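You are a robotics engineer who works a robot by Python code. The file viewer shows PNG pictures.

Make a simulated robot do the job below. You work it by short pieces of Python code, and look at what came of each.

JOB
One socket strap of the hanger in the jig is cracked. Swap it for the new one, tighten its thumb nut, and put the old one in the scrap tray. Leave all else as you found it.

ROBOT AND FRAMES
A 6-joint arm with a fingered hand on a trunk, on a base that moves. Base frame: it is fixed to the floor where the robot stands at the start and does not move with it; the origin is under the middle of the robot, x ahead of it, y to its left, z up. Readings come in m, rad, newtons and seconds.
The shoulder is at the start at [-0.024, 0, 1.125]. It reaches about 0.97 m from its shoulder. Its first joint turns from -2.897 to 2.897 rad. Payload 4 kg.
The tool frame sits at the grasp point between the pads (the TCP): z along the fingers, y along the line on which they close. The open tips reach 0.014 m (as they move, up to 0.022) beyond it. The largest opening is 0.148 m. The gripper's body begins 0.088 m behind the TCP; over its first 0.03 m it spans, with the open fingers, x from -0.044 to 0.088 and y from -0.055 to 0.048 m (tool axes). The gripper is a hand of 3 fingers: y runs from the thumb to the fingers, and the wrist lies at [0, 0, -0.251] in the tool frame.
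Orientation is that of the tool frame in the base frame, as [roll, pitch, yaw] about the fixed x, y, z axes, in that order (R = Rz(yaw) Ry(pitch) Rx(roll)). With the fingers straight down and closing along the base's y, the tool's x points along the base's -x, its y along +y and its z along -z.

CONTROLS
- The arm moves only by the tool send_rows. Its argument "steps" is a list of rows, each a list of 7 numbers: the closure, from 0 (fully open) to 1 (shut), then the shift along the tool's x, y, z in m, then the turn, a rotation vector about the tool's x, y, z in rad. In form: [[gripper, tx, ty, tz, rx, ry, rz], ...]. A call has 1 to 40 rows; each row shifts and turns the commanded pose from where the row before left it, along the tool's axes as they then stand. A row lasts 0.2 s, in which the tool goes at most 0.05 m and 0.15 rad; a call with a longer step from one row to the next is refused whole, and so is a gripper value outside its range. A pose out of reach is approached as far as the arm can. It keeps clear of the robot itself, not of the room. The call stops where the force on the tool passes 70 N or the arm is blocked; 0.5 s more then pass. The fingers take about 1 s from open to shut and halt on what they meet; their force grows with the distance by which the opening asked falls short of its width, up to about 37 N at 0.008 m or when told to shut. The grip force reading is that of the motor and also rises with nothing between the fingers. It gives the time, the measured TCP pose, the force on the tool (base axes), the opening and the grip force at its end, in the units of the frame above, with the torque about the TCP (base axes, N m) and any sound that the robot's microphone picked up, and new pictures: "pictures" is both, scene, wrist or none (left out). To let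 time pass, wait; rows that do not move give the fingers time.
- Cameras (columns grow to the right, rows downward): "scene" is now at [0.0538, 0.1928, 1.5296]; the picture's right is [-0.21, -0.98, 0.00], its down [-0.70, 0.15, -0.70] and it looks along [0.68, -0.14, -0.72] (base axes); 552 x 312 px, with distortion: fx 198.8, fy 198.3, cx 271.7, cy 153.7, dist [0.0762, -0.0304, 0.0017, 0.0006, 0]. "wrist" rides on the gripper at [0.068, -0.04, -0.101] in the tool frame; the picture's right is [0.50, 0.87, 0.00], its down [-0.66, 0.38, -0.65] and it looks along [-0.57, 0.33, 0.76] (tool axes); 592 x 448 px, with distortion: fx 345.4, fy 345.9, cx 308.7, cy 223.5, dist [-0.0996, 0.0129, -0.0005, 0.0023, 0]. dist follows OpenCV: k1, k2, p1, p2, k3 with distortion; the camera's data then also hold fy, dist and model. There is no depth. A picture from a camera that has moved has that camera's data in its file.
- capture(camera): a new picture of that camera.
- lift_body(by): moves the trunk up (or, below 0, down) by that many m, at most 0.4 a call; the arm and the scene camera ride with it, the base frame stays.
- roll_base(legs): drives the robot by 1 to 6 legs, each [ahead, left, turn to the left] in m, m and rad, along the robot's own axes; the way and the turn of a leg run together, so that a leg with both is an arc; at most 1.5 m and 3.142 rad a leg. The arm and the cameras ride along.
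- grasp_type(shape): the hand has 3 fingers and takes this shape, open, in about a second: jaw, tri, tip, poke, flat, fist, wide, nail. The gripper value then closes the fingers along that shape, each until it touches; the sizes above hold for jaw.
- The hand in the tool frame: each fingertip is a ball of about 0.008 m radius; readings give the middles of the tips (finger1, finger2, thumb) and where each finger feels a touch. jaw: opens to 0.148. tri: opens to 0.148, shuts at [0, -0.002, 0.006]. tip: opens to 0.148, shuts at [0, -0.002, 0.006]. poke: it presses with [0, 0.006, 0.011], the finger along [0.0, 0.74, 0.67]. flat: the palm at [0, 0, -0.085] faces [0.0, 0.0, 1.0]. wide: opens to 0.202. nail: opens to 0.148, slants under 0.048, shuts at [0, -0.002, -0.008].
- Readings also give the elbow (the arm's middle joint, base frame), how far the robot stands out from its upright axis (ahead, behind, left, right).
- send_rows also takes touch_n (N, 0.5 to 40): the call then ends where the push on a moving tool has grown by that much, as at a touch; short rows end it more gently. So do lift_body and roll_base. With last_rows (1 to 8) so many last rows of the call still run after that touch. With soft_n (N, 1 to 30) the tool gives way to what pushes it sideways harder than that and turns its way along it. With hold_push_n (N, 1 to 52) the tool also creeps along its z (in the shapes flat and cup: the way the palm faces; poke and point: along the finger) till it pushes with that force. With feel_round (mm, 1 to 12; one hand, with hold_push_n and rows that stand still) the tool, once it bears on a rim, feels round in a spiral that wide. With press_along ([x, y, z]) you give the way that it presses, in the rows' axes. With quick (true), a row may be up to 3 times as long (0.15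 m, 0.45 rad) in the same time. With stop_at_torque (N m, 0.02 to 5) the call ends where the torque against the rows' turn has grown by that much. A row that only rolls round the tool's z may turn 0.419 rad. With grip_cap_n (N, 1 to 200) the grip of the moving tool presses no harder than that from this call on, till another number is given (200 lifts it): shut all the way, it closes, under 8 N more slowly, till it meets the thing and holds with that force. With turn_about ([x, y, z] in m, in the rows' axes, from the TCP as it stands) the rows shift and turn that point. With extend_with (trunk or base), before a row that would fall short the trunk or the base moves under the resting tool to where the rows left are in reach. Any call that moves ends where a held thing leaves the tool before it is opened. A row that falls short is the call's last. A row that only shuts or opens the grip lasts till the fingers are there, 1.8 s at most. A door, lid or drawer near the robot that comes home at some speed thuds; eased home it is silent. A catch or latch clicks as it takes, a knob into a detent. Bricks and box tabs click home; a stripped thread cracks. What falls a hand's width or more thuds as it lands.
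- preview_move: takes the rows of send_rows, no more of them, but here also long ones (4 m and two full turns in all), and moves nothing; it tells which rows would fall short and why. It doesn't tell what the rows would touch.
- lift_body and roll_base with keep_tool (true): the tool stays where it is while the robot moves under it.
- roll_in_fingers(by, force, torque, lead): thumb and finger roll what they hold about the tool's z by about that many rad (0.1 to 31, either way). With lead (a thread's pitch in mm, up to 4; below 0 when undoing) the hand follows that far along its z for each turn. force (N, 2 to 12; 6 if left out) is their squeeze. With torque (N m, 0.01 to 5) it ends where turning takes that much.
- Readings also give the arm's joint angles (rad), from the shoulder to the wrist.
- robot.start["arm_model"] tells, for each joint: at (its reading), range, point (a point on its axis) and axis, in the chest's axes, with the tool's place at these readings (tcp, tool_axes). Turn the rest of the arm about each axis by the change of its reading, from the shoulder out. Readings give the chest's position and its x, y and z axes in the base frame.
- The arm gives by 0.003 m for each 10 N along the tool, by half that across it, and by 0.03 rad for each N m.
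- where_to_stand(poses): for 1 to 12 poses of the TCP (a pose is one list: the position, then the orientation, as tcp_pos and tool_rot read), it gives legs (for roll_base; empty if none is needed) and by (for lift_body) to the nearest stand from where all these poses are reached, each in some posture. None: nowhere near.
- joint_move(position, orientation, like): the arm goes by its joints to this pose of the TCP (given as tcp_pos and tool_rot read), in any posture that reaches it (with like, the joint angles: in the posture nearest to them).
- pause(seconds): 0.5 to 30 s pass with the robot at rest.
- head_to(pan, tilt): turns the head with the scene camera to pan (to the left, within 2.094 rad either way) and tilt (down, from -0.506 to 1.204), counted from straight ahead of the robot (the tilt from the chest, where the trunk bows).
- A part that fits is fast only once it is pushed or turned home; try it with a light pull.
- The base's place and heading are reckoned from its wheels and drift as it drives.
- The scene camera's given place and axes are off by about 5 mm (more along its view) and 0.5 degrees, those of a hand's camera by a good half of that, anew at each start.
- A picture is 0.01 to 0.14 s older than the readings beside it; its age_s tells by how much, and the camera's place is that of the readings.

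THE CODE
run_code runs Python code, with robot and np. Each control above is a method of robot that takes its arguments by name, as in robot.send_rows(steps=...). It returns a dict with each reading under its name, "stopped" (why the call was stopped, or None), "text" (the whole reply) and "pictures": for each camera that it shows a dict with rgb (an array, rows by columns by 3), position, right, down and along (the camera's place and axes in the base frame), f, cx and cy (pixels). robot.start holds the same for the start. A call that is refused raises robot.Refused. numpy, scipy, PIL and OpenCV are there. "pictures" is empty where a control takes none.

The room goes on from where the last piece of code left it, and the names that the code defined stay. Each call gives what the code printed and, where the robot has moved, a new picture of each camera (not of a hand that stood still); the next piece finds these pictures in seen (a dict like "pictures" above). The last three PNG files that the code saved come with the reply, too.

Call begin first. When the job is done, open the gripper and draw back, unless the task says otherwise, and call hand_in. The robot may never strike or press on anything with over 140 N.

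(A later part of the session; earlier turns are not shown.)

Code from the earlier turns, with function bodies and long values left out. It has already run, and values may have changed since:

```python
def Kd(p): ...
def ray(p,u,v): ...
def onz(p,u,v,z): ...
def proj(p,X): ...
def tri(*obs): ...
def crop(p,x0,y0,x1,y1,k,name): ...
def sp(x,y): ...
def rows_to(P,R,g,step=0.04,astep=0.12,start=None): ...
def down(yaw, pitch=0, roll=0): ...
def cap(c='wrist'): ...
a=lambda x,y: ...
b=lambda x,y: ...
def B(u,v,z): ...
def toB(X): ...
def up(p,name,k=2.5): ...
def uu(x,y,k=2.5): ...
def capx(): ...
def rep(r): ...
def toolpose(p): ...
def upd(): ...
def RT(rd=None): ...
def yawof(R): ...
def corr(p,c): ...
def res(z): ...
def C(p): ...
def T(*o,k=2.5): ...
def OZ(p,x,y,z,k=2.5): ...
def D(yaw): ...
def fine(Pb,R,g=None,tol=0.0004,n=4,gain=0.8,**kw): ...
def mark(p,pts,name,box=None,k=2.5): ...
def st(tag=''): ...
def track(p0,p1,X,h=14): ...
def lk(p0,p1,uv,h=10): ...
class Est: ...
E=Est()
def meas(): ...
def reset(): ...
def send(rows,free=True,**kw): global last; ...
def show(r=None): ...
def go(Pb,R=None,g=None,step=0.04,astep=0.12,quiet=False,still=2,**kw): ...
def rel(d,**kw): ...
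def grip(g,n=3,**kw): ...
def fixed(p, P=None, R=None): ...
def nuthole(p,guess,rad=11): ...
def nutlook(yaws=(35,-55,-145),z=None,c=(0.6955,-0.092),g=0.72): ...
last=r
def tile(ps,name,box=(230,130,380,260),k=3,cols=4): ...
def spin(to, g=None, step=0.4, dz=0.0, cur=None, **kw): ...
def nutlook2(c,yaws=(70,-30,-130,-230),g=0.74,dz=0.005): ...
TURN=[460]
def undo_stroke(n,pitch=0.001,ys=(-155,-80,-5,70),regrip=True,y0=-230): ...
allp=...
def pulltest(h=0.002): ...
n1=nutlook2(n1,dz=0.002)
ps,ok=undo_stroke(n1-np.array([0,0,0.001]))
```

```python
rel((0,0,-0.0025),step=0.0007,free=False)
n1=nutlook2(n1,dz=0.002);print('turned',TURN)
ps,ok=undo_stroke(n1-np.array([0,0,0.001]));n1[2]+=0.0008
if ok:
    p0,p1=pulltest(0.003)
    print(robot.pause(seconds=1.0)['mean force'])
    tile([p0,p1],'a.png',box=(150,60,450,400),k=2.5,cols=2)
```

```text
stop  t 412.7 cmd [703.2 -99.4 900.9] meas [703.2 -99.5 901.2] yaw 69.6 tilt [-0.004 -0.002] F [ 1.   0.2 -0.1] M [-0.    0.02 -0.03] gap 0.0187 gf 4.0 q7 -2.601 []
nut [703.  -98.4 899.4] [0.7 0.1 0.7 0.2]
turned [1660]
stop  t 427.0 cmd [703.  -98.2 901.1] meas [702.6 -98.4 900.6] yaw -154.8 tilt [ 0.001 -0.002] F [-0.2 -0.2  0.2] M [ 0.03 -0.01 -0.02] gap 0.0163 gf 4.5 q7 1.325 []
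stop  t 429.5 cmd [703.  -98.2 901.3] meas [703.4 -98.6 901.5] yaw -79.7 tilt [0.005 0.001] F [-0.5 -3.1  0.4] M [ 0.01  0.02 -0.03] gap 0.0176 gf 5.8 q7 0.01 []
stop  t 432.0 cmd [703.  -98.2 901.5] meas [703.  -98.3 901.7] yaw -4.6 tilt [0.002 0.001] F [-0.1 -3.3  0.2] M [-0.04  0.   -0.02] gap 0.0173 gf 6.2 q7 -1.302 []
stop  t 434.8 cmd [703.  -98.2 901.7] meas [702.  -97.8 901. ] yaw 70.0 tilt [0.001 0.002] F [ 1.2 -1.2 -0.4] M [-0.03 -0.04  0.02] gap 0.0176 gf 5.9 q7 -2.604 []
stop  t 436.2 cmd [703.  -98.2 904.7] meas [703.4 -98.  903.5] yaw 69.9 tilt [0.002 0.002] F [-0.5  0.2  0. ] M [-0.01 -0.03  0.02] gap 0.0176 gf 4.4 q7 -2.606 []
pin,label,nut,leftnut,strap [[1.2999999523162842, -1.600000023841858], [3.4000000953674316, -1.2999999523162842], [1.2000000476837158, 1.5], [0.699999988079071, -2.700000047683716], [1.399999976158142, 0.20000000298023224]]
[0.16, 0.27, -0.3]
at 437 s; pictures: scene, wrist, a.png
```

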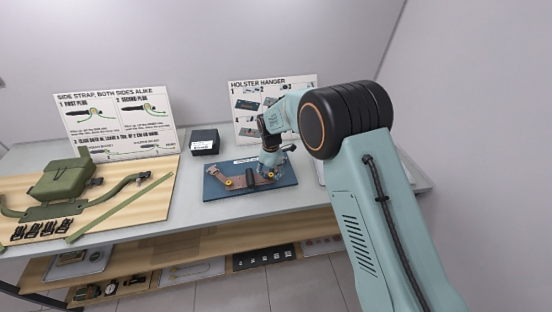

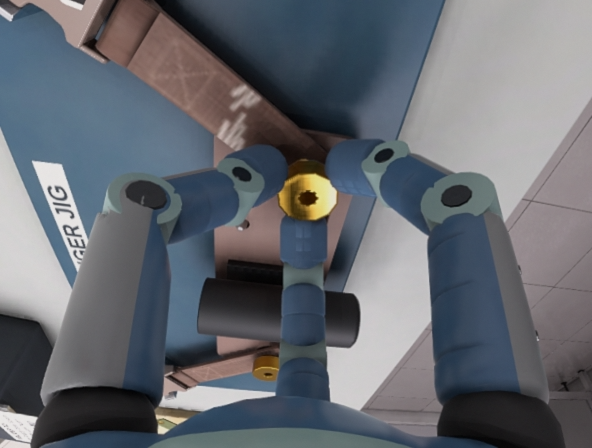

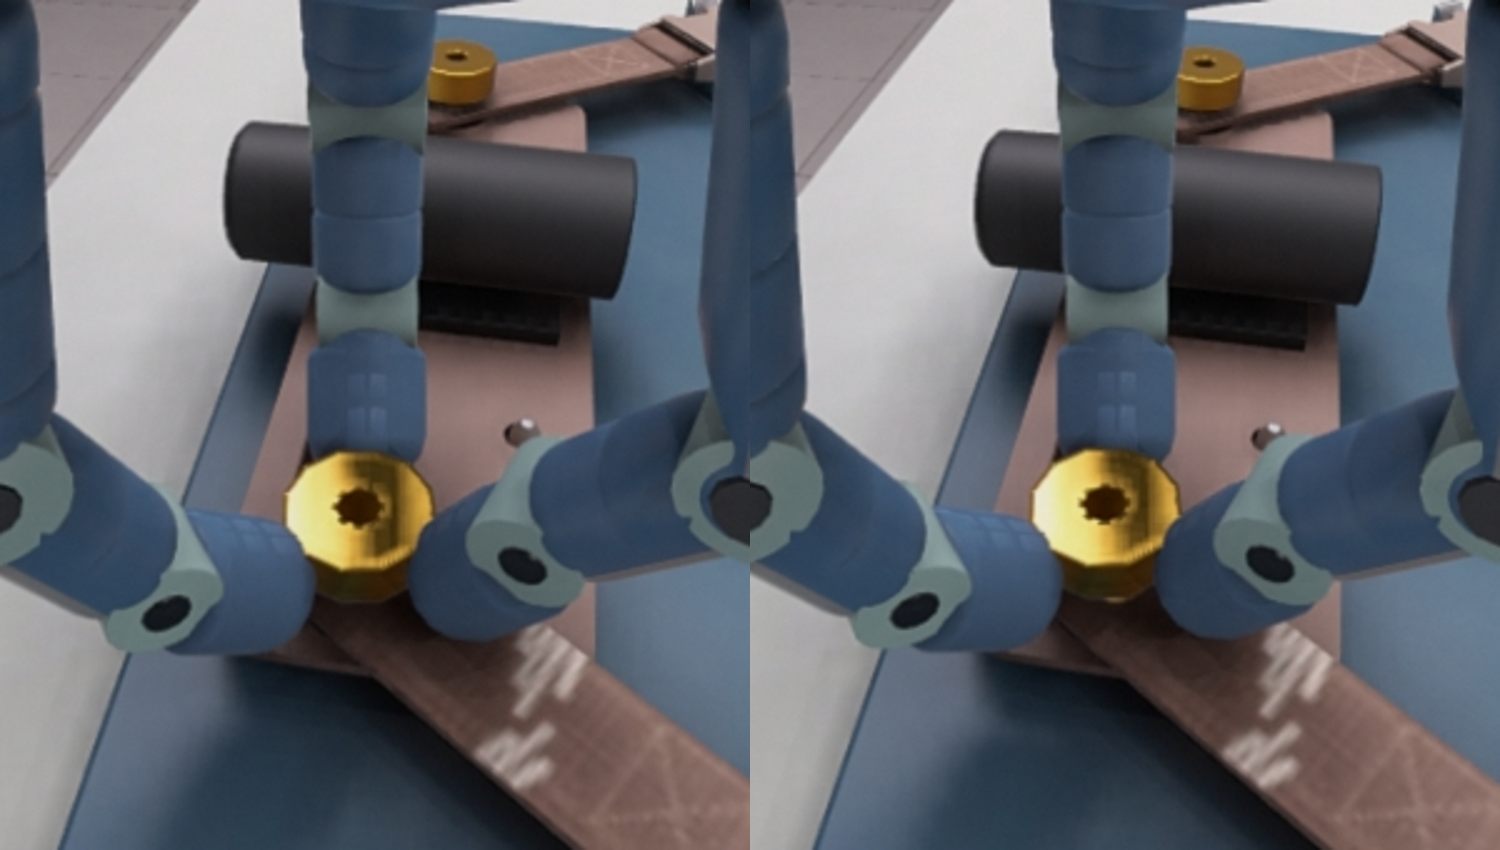

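```python
p1_,p2=pulltest(0.002)
print(robot.pause(seconds=2.0)['mean force'])
tile([p0,p1,p2],'a.png',box=(180,90,400,290),k=2.8,cols=3)
```

```text
stop  t 438.5 cmd [703.  -98.2 906.7] meas [703.5 -99.2 904.7] yaw 69.9 tilt [0.001 0.001] F [ 0.1 -0.2 -0.5] M [ 0.    0.01 -0.01] gap 0.018 gf 4.4 q7 -2.606 []
pin,label,nut,leftnut,strap [[0.6000000238418579, -1.7999999523162842], [-3.5, -13.199999809265137], [-0.10000000149011612, -0.5], [0.20000000298023224, -1.7999999523162842], [0.5, -1.100000023841858]]
[0.03, 0.01, -0.02]
at 441 s; pictures: scene, wrist, a.png
```

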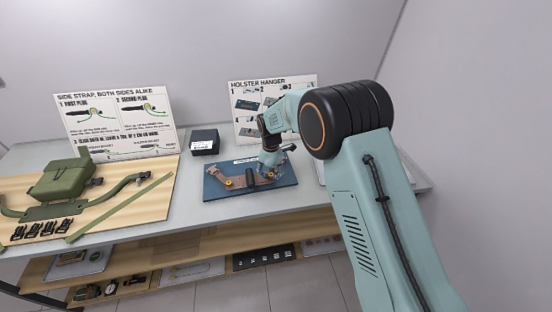

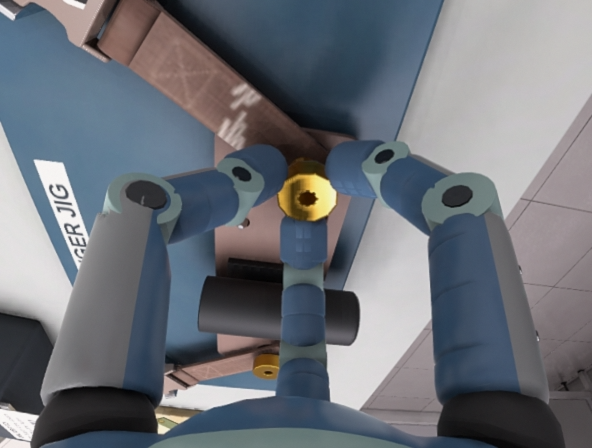

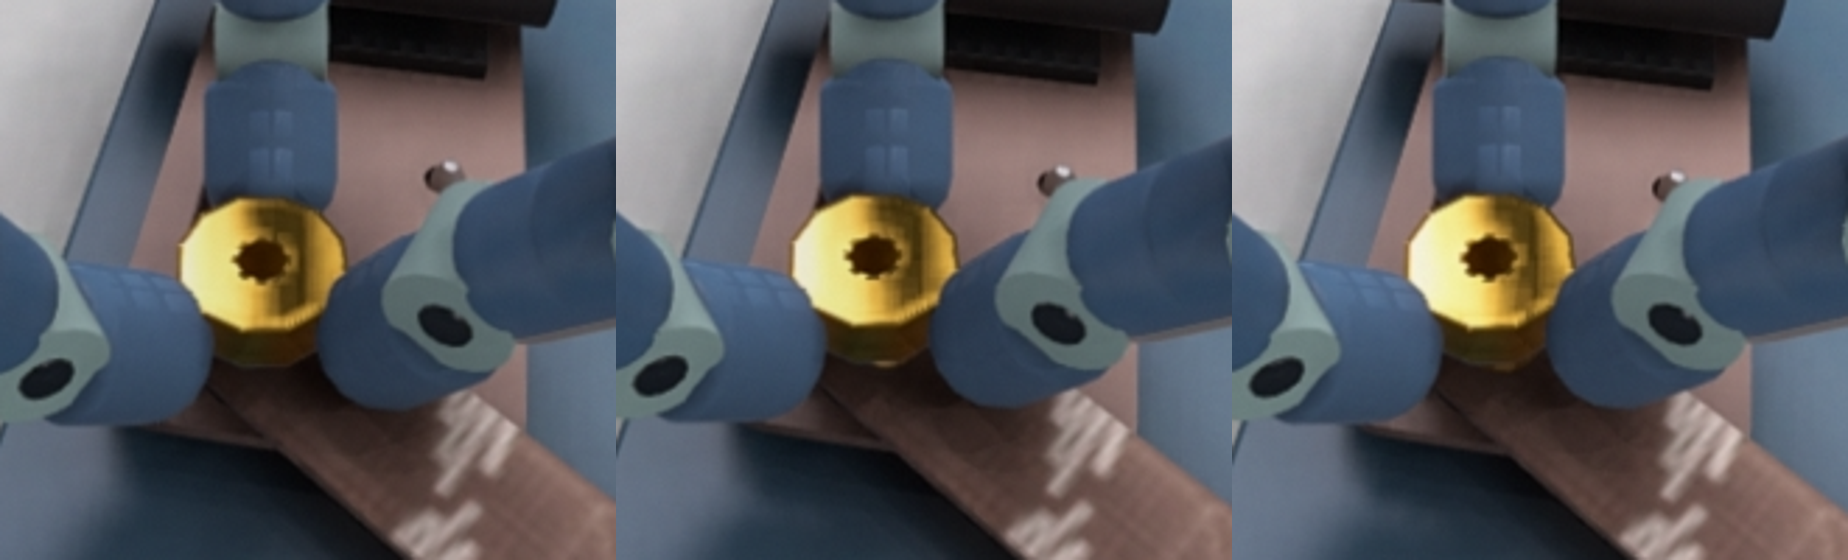

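```python
_,p3=pulltest(0.002)
_,p4=pulltest(0.002)
print(robot.pause(seconds=1.0)['mean force'])
tile([p2,p3,p4],'a.png',box=(180,90,400,290),k=2.8,cols=3)
```

```text
stop  t 441.6 cmd [703.  -98.2 908.7] meas [702.7 -98.3 907.6] yaw 69.9 tilt [0.001 0.003] F [-0.   0.1  0. ] M [ 0.01 -0.01  0.01] gap 0.0181 gf 3.7 q7 -2.606 []
pin,label,nut,leftnut,strap [[-0.30000001192092896, -3.0], [11.100000381469727, 20.399999618530273], [-0.10000000149011612, 0.800000011920929], [-0.4000000059604645, -3.0999999046325684], [0.10000000149011612, -3.0999999046325684]]
stop  t 442.7 cmd [703.  -98.2 910.7] meas [703.1 -98.6 909.4] yaw 69.9 tilt [0.    0.003] F [ 0.2  0.1 -0. ] M [-0.02 -0.01 -0.03] gap 0.0183 gf 5.3 q7 -2.606 []
pin,label,nut,leftnut,strap [[0.5, -2.5999999046325684], [0.10000000149011612, -7.800000190734863], [-0.699999988079071, -0.5], [0.10000000149011612, -3.0], [0.5, -1.7999999523162842]]
[-0.02, -0.19, -0.33]
at 444 s; pictures: scene, wrist, a.png
```

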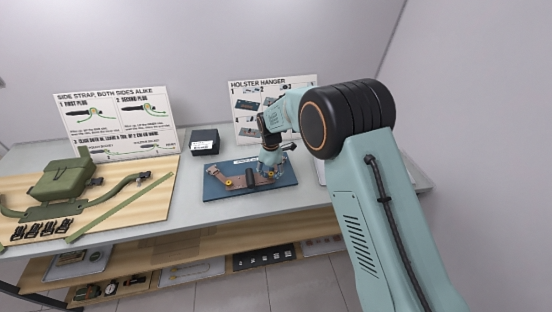

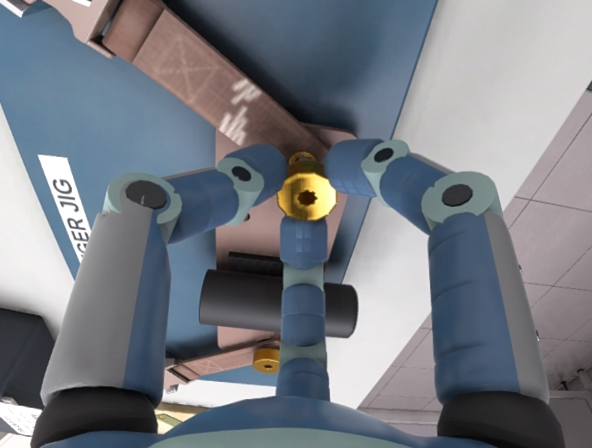

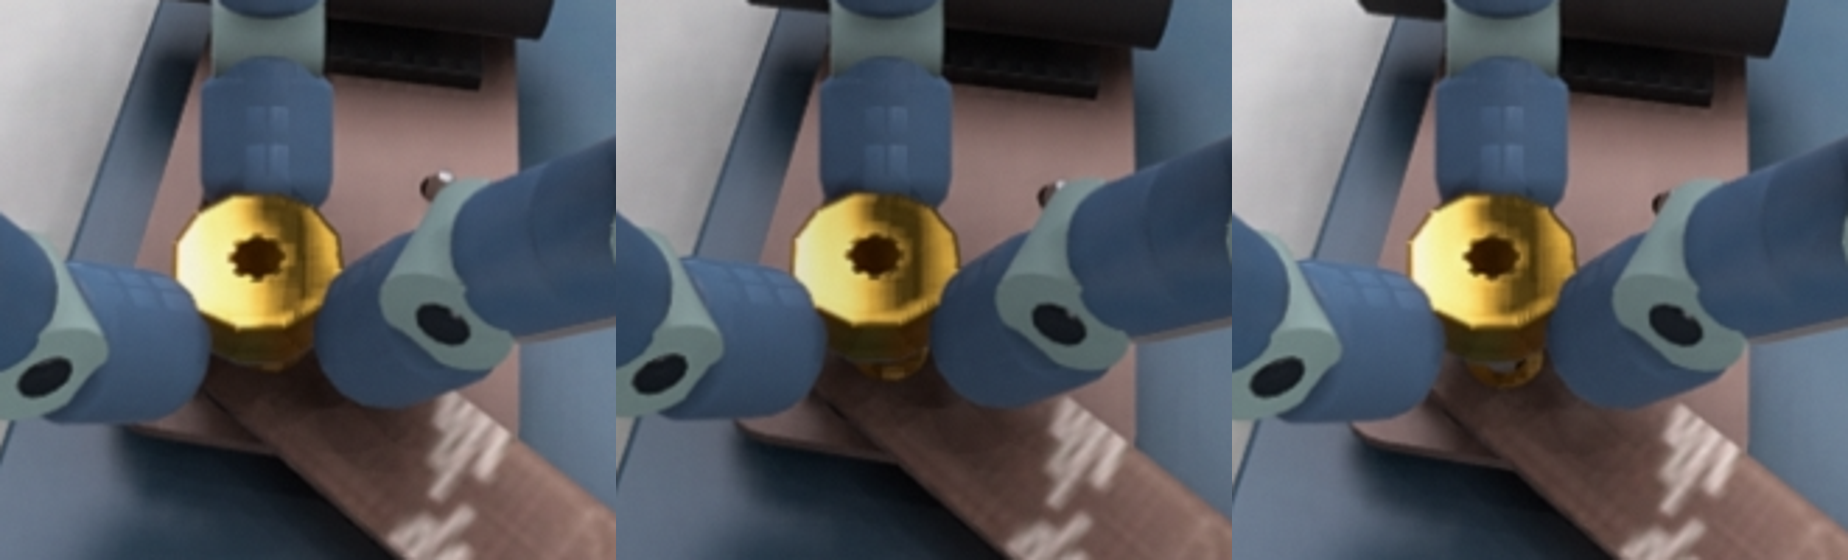

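```python
rel((0,0,0.02),step=0.005,grip_cap_n=7)
Q1=fixed(E.pic)
go((0.645,-0.253,0.93),D(20),step=0.02)
go((0.645,-0.253,0.88),D(20),step=0.01)
up(E.pic,'a.png')
r=go((0.645,-0.253,0.86),step=0.001,touch_n=1.5,still=0);print(r.get('touch'),r['fingertips'])
up(E.pic,'b.png')
```

```text
stop  t 445.4 cmd [702.5 -98.9 930.3] meas [ 701.4 -100.2  929.6] yaw 69.9 tilt [0.001 0.003] F [ 0.2 -0.1 -0.4] M [ 0.05  0.03 -0.04] gap 0.0176 gf 6.0 q7 -2.608 []
stop  t 447.7 cmd [ 644.5 -253.4  930. ] meas [ 643.6 -254.3  930. ] yaw 20.2 tilt [-0.003 -0.005] F [-0.3 -0.7 -0.1] M [-0.03  0.01  0.02] gap 0.0181 gf 5.8 q7 -2.049 []
stop  t 449.4 cmd [ 645.4 -252.9  880.1] meas [ 646.1 -252.7  880.2] yaw 20.2 tilt [-0.003 -0.004] F [ 0.1  0.  -0.5] M [ 0.01  0.02 -0.02] gap 0.0181 gf 5.6 q7 -2.046 []
stop stopped in row 17: the force on the tool changed by as much as was ask t 453.4 cmd [ 645.2 -251.4  865.7] meas [ 645.2 -251.4  865.7] yaw 20.2 tilt [-0.003 -0.007] F [ 0.2 -0.1  0.8] M [-0.03 -0.02  0.01] gap 0.0172 gf 5.7 q7 -2.044 []
[[0.0109, 0.006, 0.006], [-0.0088, 0.0076, 0.0051], [0.0015, -0.0096, 0.0065]] [[0.0155, 0.0089, 0.0066], [-0.0149, 0.0094, 0.0045], [-0.0003, -0.015, 0.0054]]
at 453 s; pictures: scene, wrist, a.png, b.png
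```

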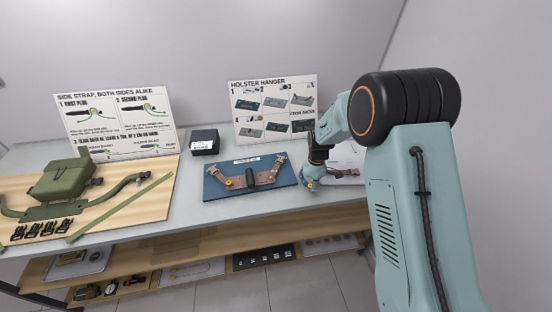

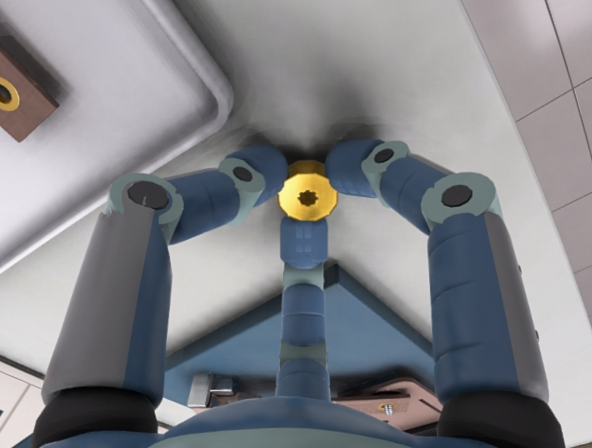

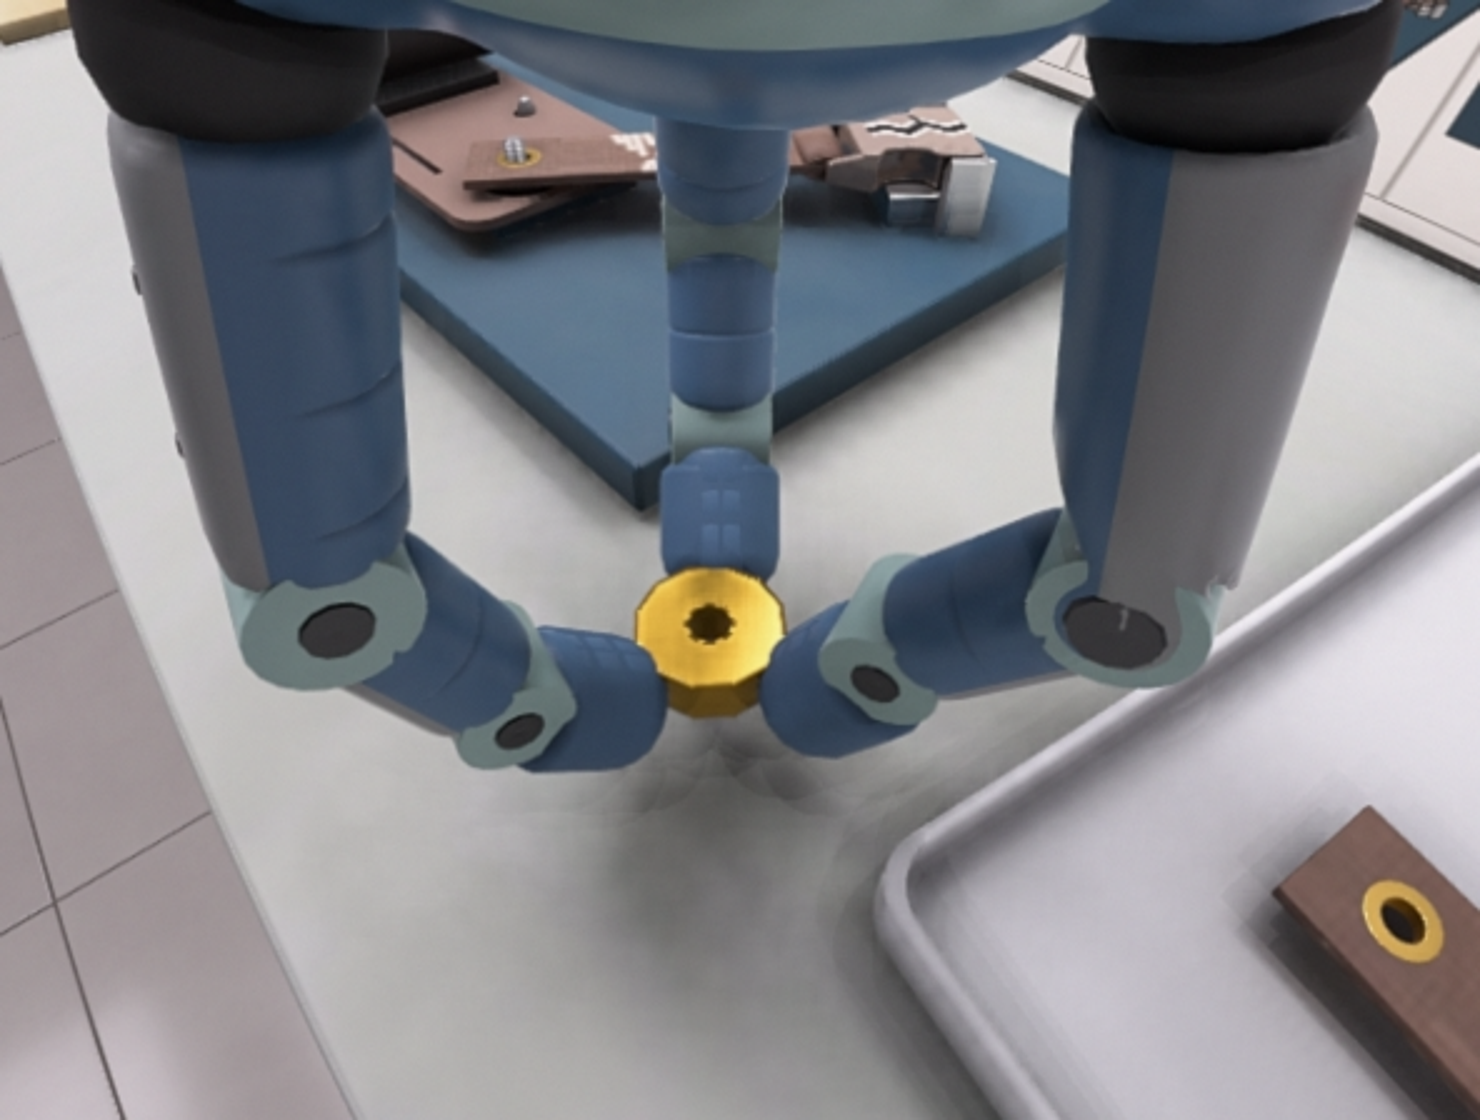

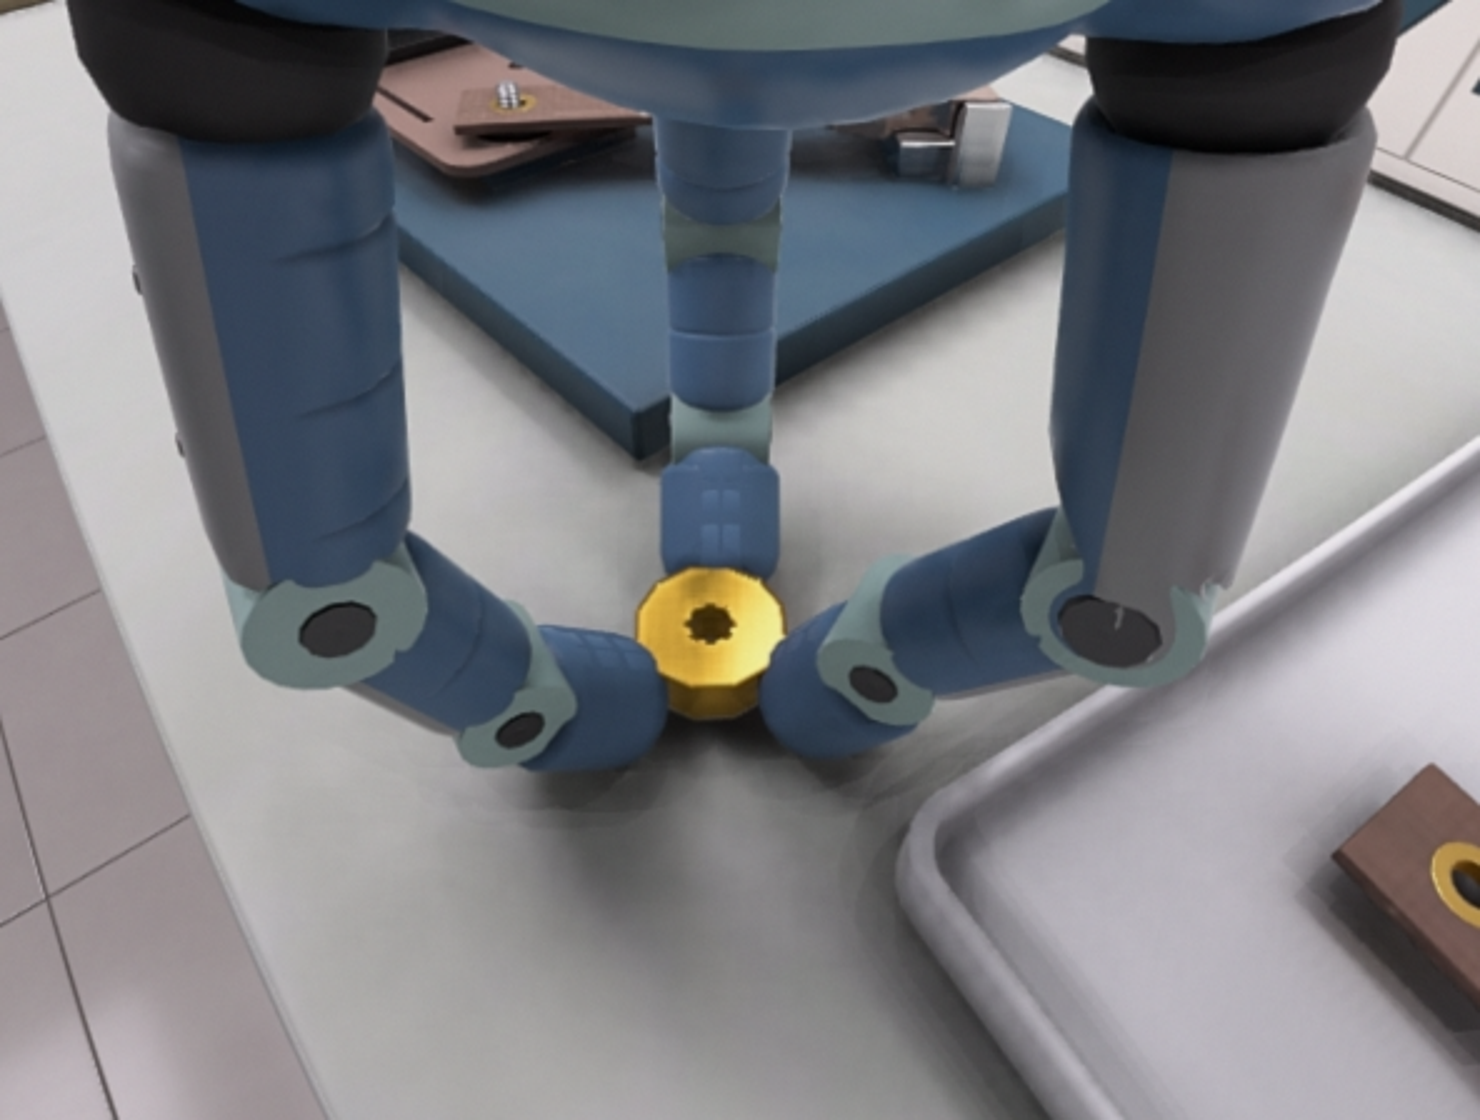

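```python
grip(0.79,n=3,free=False)
rel((0,0,0.03),step=0.006)
NP=fixed(E.pic);h=nuthole(NP,proj(C(NP),B(0.645,-0.252,0.8635))[0]);print(toB(onz(C(NP),*h,0.8635)))
go((0.73,-0.14,0.93),D(20),0.3,quiet=True)
go((0.735,-0.14,0.915),D(20),0.3);L1=fixed(E.pic);up(L1,'a.png')
go((0.74,-0.125,0.925),D(-65),0.3);L2=fixed(E.pic);up(L2,'b.png')
go((0.74,-0.125,0.925),D(-150),0.3);L3=fixed(E.pic);up(L3,'c.png')
```

```text
stop  t 454.8 cmd [ 645.2 -251.4  865.7] meas [ 645.2 -251.3  865.7] yaw 20.2 tilt [-0.004 -0.006] F [ 0.3 -0.2  0.4] M [0.   0.04 0.04] gap 0.0314 gf 0.1 q7 -2.044 []
stop  t 456.4 cmd [ 644.9 -251.4  895.6] meas [ 644.5 -251.5  895.4] yaw 20.2 tilt [-0.003 -0.006] F [-0.4 -0.  -0.2] M [ 0.05 -0.01 -0.01] gap 0.0308 gf 0.0 q7 -2.042 []
[ 0.6437 -0.251   0.8635]
stop  t 458.6 cmd [ 734.9 -139.5  915.1] meas [ 734.6 -138.   915.6] yaw 19.7 tilt [0.005 0.007] F [0.2 0.1 0.2] M [-0.01 -0.02  0.01] gap 0.0994 gf 0.1 q7 -1.819 []
stop  t 461.7 cmd [ 740.7 -125.4  925. ] meas [ 742.1 -126.2  925. ] yaw -65.3 tilt [ 0.005 -0.   ] F [-0.1 -0.   0. ] M [-0.    0.02 -0.01] gap 0.0994 gf 0.1 q7 -0.305 []
stop  t 464.8 cmd [ 740.1 -125.6  925. ] meas [ 740.4 -126.8  924.9] yaw -150.2 tilt [0.003 0.004] F [-0.2  0.3  0. ] M [-0.   -0.01  0.02] gap 0.0994 gf 0.0 q7 1.173 []
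at 465 s; pictures: scene, wrist, a.png, b.png, c.png
```

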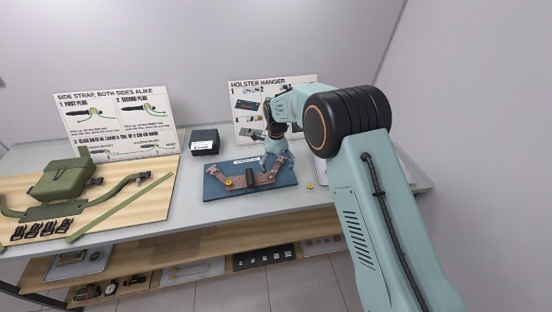

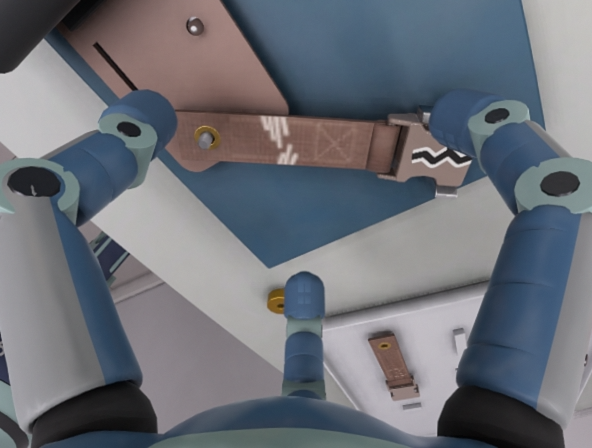

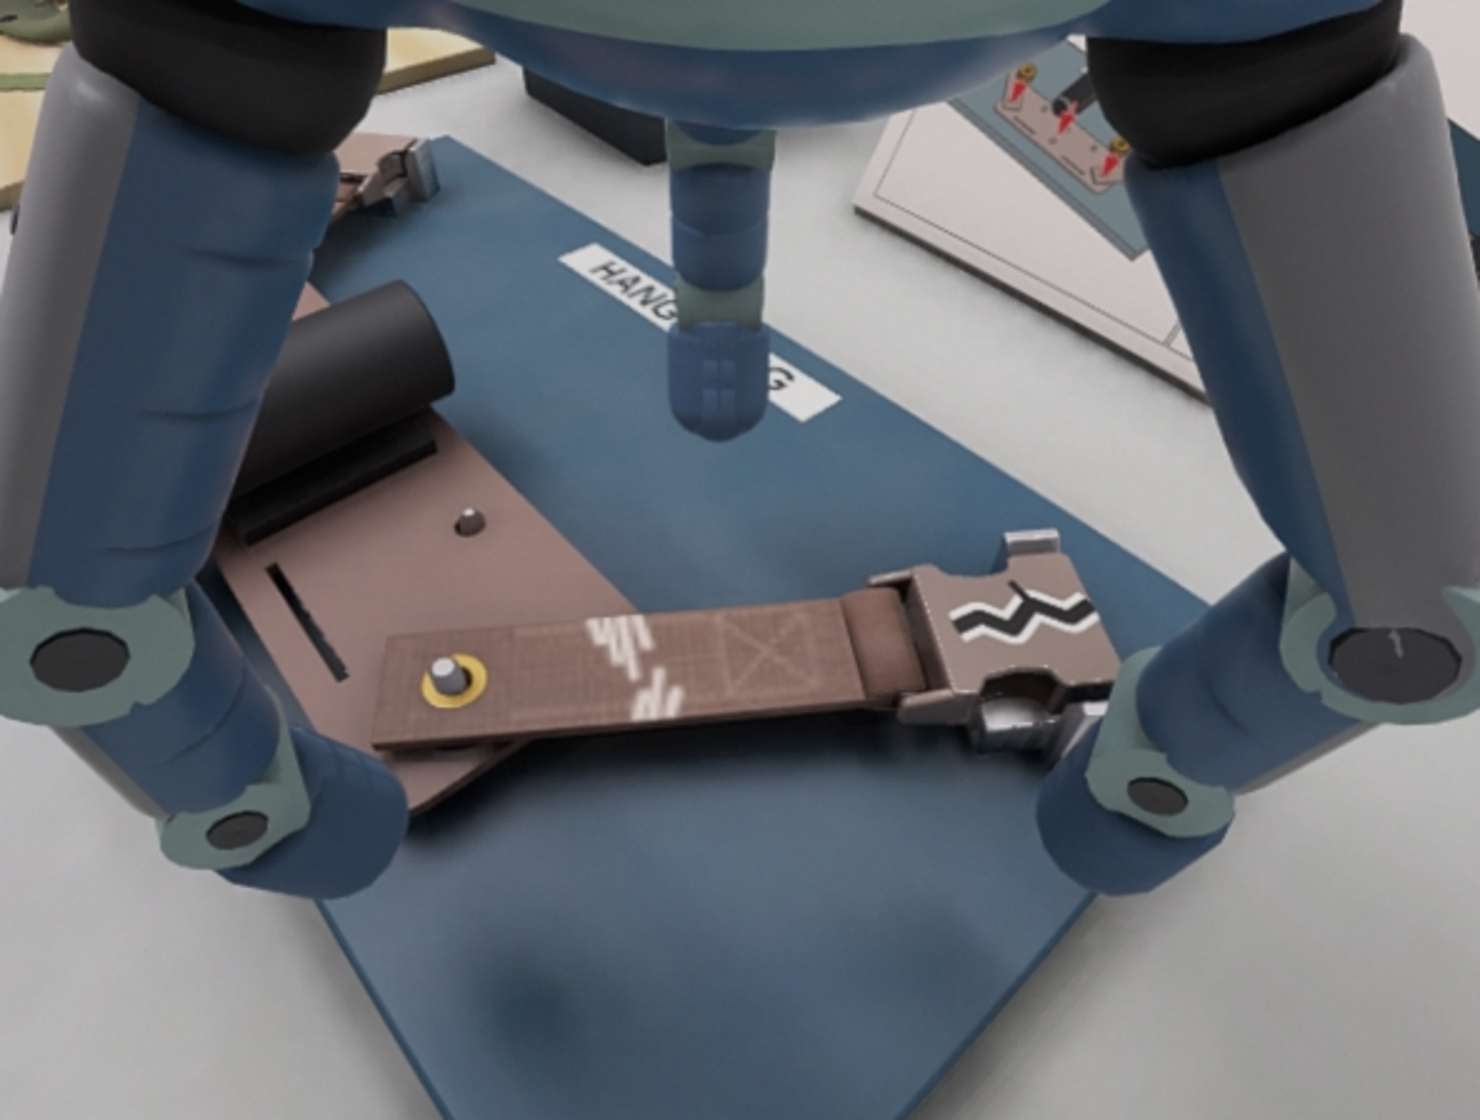

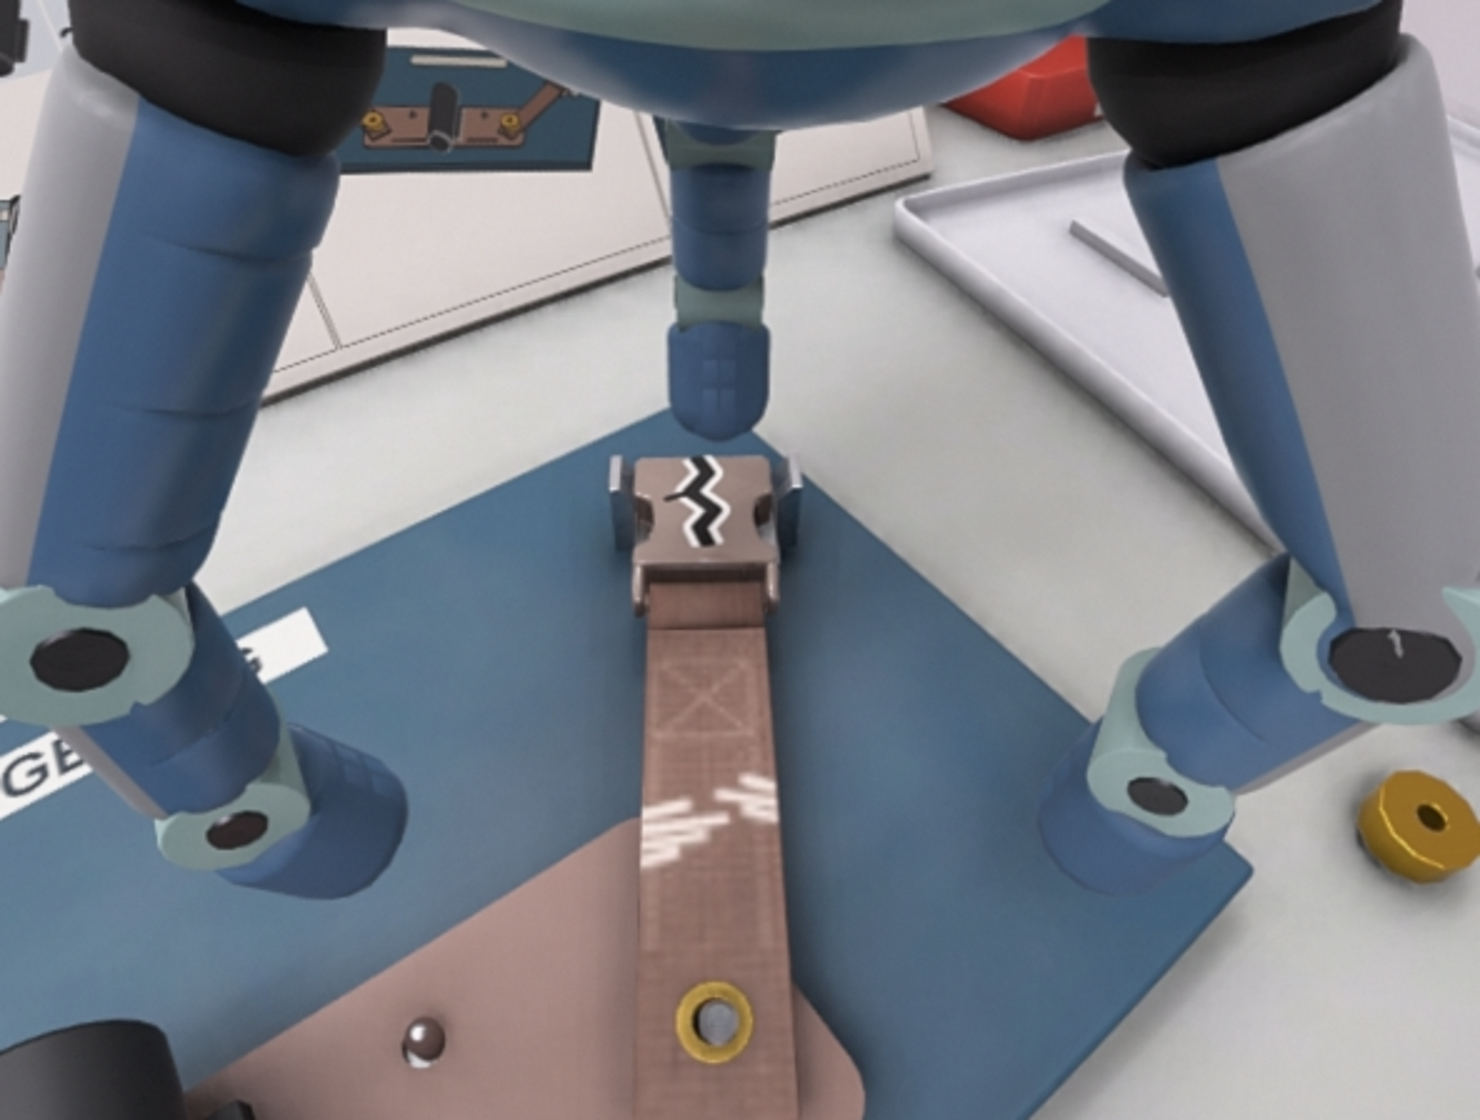

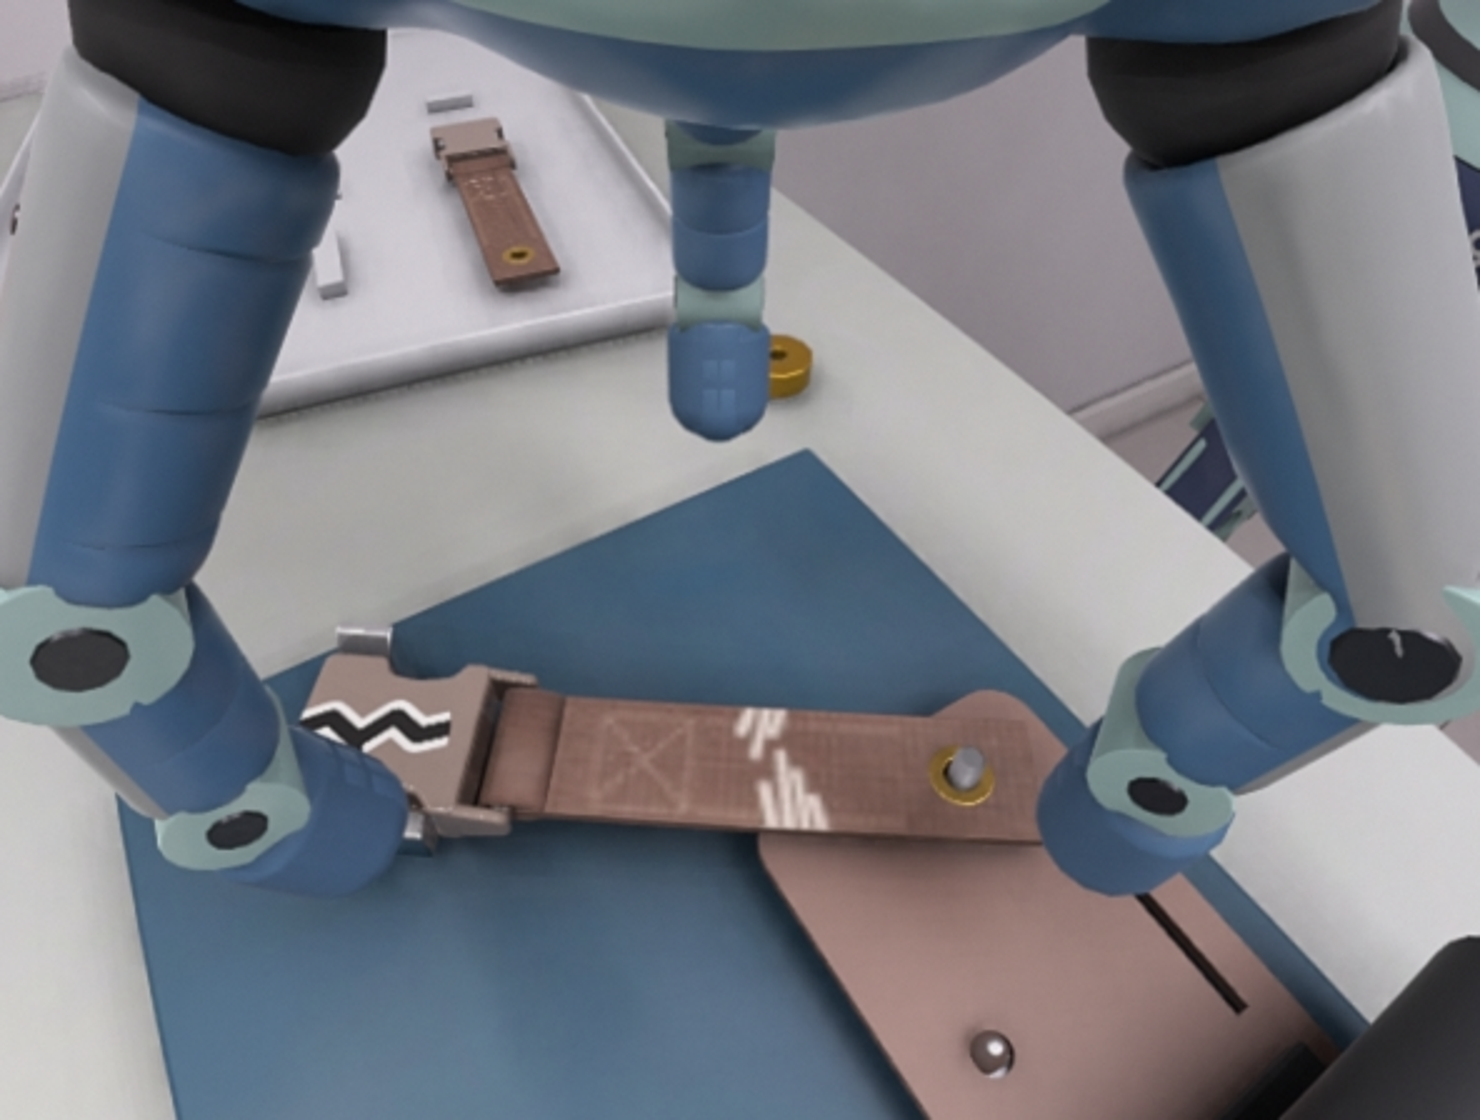

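```python
stud,e=T((L1,443,664),(L2,717,1023),(L3,969,760));print('stud top',stud,e)
eye,e=T((L1,455,681),(L2,714,1022),(L3,961,774));print('eye',eye,e)
XX,e=T((L1,766,653),(L2,706,697),(L3,645,763));print('X',XX,e)
print('crack near',T((L1,957,628),(L2,705,546),(L3,450,731)))
print('wallR near top',T((L2,797,488),(L3,390,638)),'far',T((L2,794,455),(L3,337,637)))
print('wallL near top',T((L2,615,489),(L1,1006,538)),'far',T((L2,617,457),(L1,1057,534)))
zs=0.882
for n,xy in dict(loopL=(647,630),loopR=(765,628),e1L=(637,1100),e1R=(796,1100),earL=(634,610),earR=(778,610)).items(): print(n,OZ(L2,*xy,zs))
print('plate corner',OZ(L2,639,818,.8767),OZ(L2,400,955,.8767),OZ(L2,800,990,.8767))
print('sock',OZ(L2,634,458,.8865),OZ(L2,771,458,.8865))
print(np.degrees(np.arctan2(*(XX-eye)[1::-1])))
```

```text
stud top [ 0.7022 -0.0977  0.8871] [0.8 1.1 0.7]
eye [ 0.7031 -0.0981  0.8817] [0.8 0.8 0.6]
X [ 0.7533 -0.1317  0.8811] [0.6 0.2 0.6]
crack near (array([ 0.7835, -0.1537,  0.8854]), array([0.7, 0.9, 0.7]))
wallR near top (array([ 0.7865, -0.1819,  0.8849]), array([0., 0.])) far (array([ 0.7965, -0.189 ,  0.8842]), array([0.3, 0.3]))
wallL near top (array([ 0.8114, -0.1459,  0.8853]), array([0.2, 0.2])) far (array([ 0.8213, -0.1525,  0.8849]), array([0.1, 0.1]))
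loopL [ 0.7738 -0.1306  0.882 ]
loopR [ 0.7596 -0.1513  0.882 ]
e1L [ 0.7002 -0.0813  0.882 ]
e1R [ 0.6862 -0.1009  0.882 ]
earL [ 0.78   -0.1312  0.882 ]
earR [ 0.7618 -0.1566  0.882 ]
plate corner [ 0.7411 -0.1074  0.8767] [ 0.7433 -0.0597  0.8767] [ 0.6993 -0.1126  0.8767]
sock [ 0.8171 -0.1549  0.8865] [ 0.7973 -0.1823  0.8865]
-33.80276826855435
at 465 s; pictures: none, as the robot has not moved
```

```python
def dirv(a): return np.array([np.cos(np.radians(a)),np.sin(np.radians(a)),0])
az=-33.8
G=eye+0.046*dirv(az)+0.00675*dirv(az-90)
print(G)
go((G[0],G[1],0.915),D(az-180),0.65)
go((G[0],G[1],0.897),D(az-180),0.65,step=0.005)
up(E.pic,'a.png')
go((G[0],G[1],0.886),D(az-180),0.65,step=0.001,touch_n=2.5);print(last.get('touch'),last['fingertips'])
up(E.pic,'b.png')
```

```text
[ 0.7375 -0.1293  0.8817]
stop  t 467.3 cmd [ 737.6 -129.5  915.1] meas [ 737.7 -129.8  915.2] yaw 146.3 tilt [0.002 0.003] F [-0.3 -0.  -0.2] M [-0.03  0.03  0.  ] gap 0.0513 gf 0.1 q7 2.276 []
stop  t 468.6 cmd [ 737.5 -129.4  896.9] meas [ 737.5 -129.8  896.5] yaw 146.4 tilt [0.002 0.004] F [-0.2 -0.4  0.2] M [-0.02  0.04  0.03] gap 0.0516 gf 0.1 q7 2.274 []
stop  t 471.4 cmd [ 737.8 -129.4  885.9] meas [ 738.8 -130.   885.3] yaw 146.3 tilt [-0.005 -0.002] F [-0.2  0.1 -0.1] M [-0.01  0.    0.01] gap 0.0516 gf 0.0 q7 2.278 []
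None [[0.0286, 0.0163, 0.0056], [-0.0298, 0.0169, 0.0062], [0.0005, -0.0337, 0.0059]]
at 471 s; pictures: scene, wrist, a.png, b.png
```

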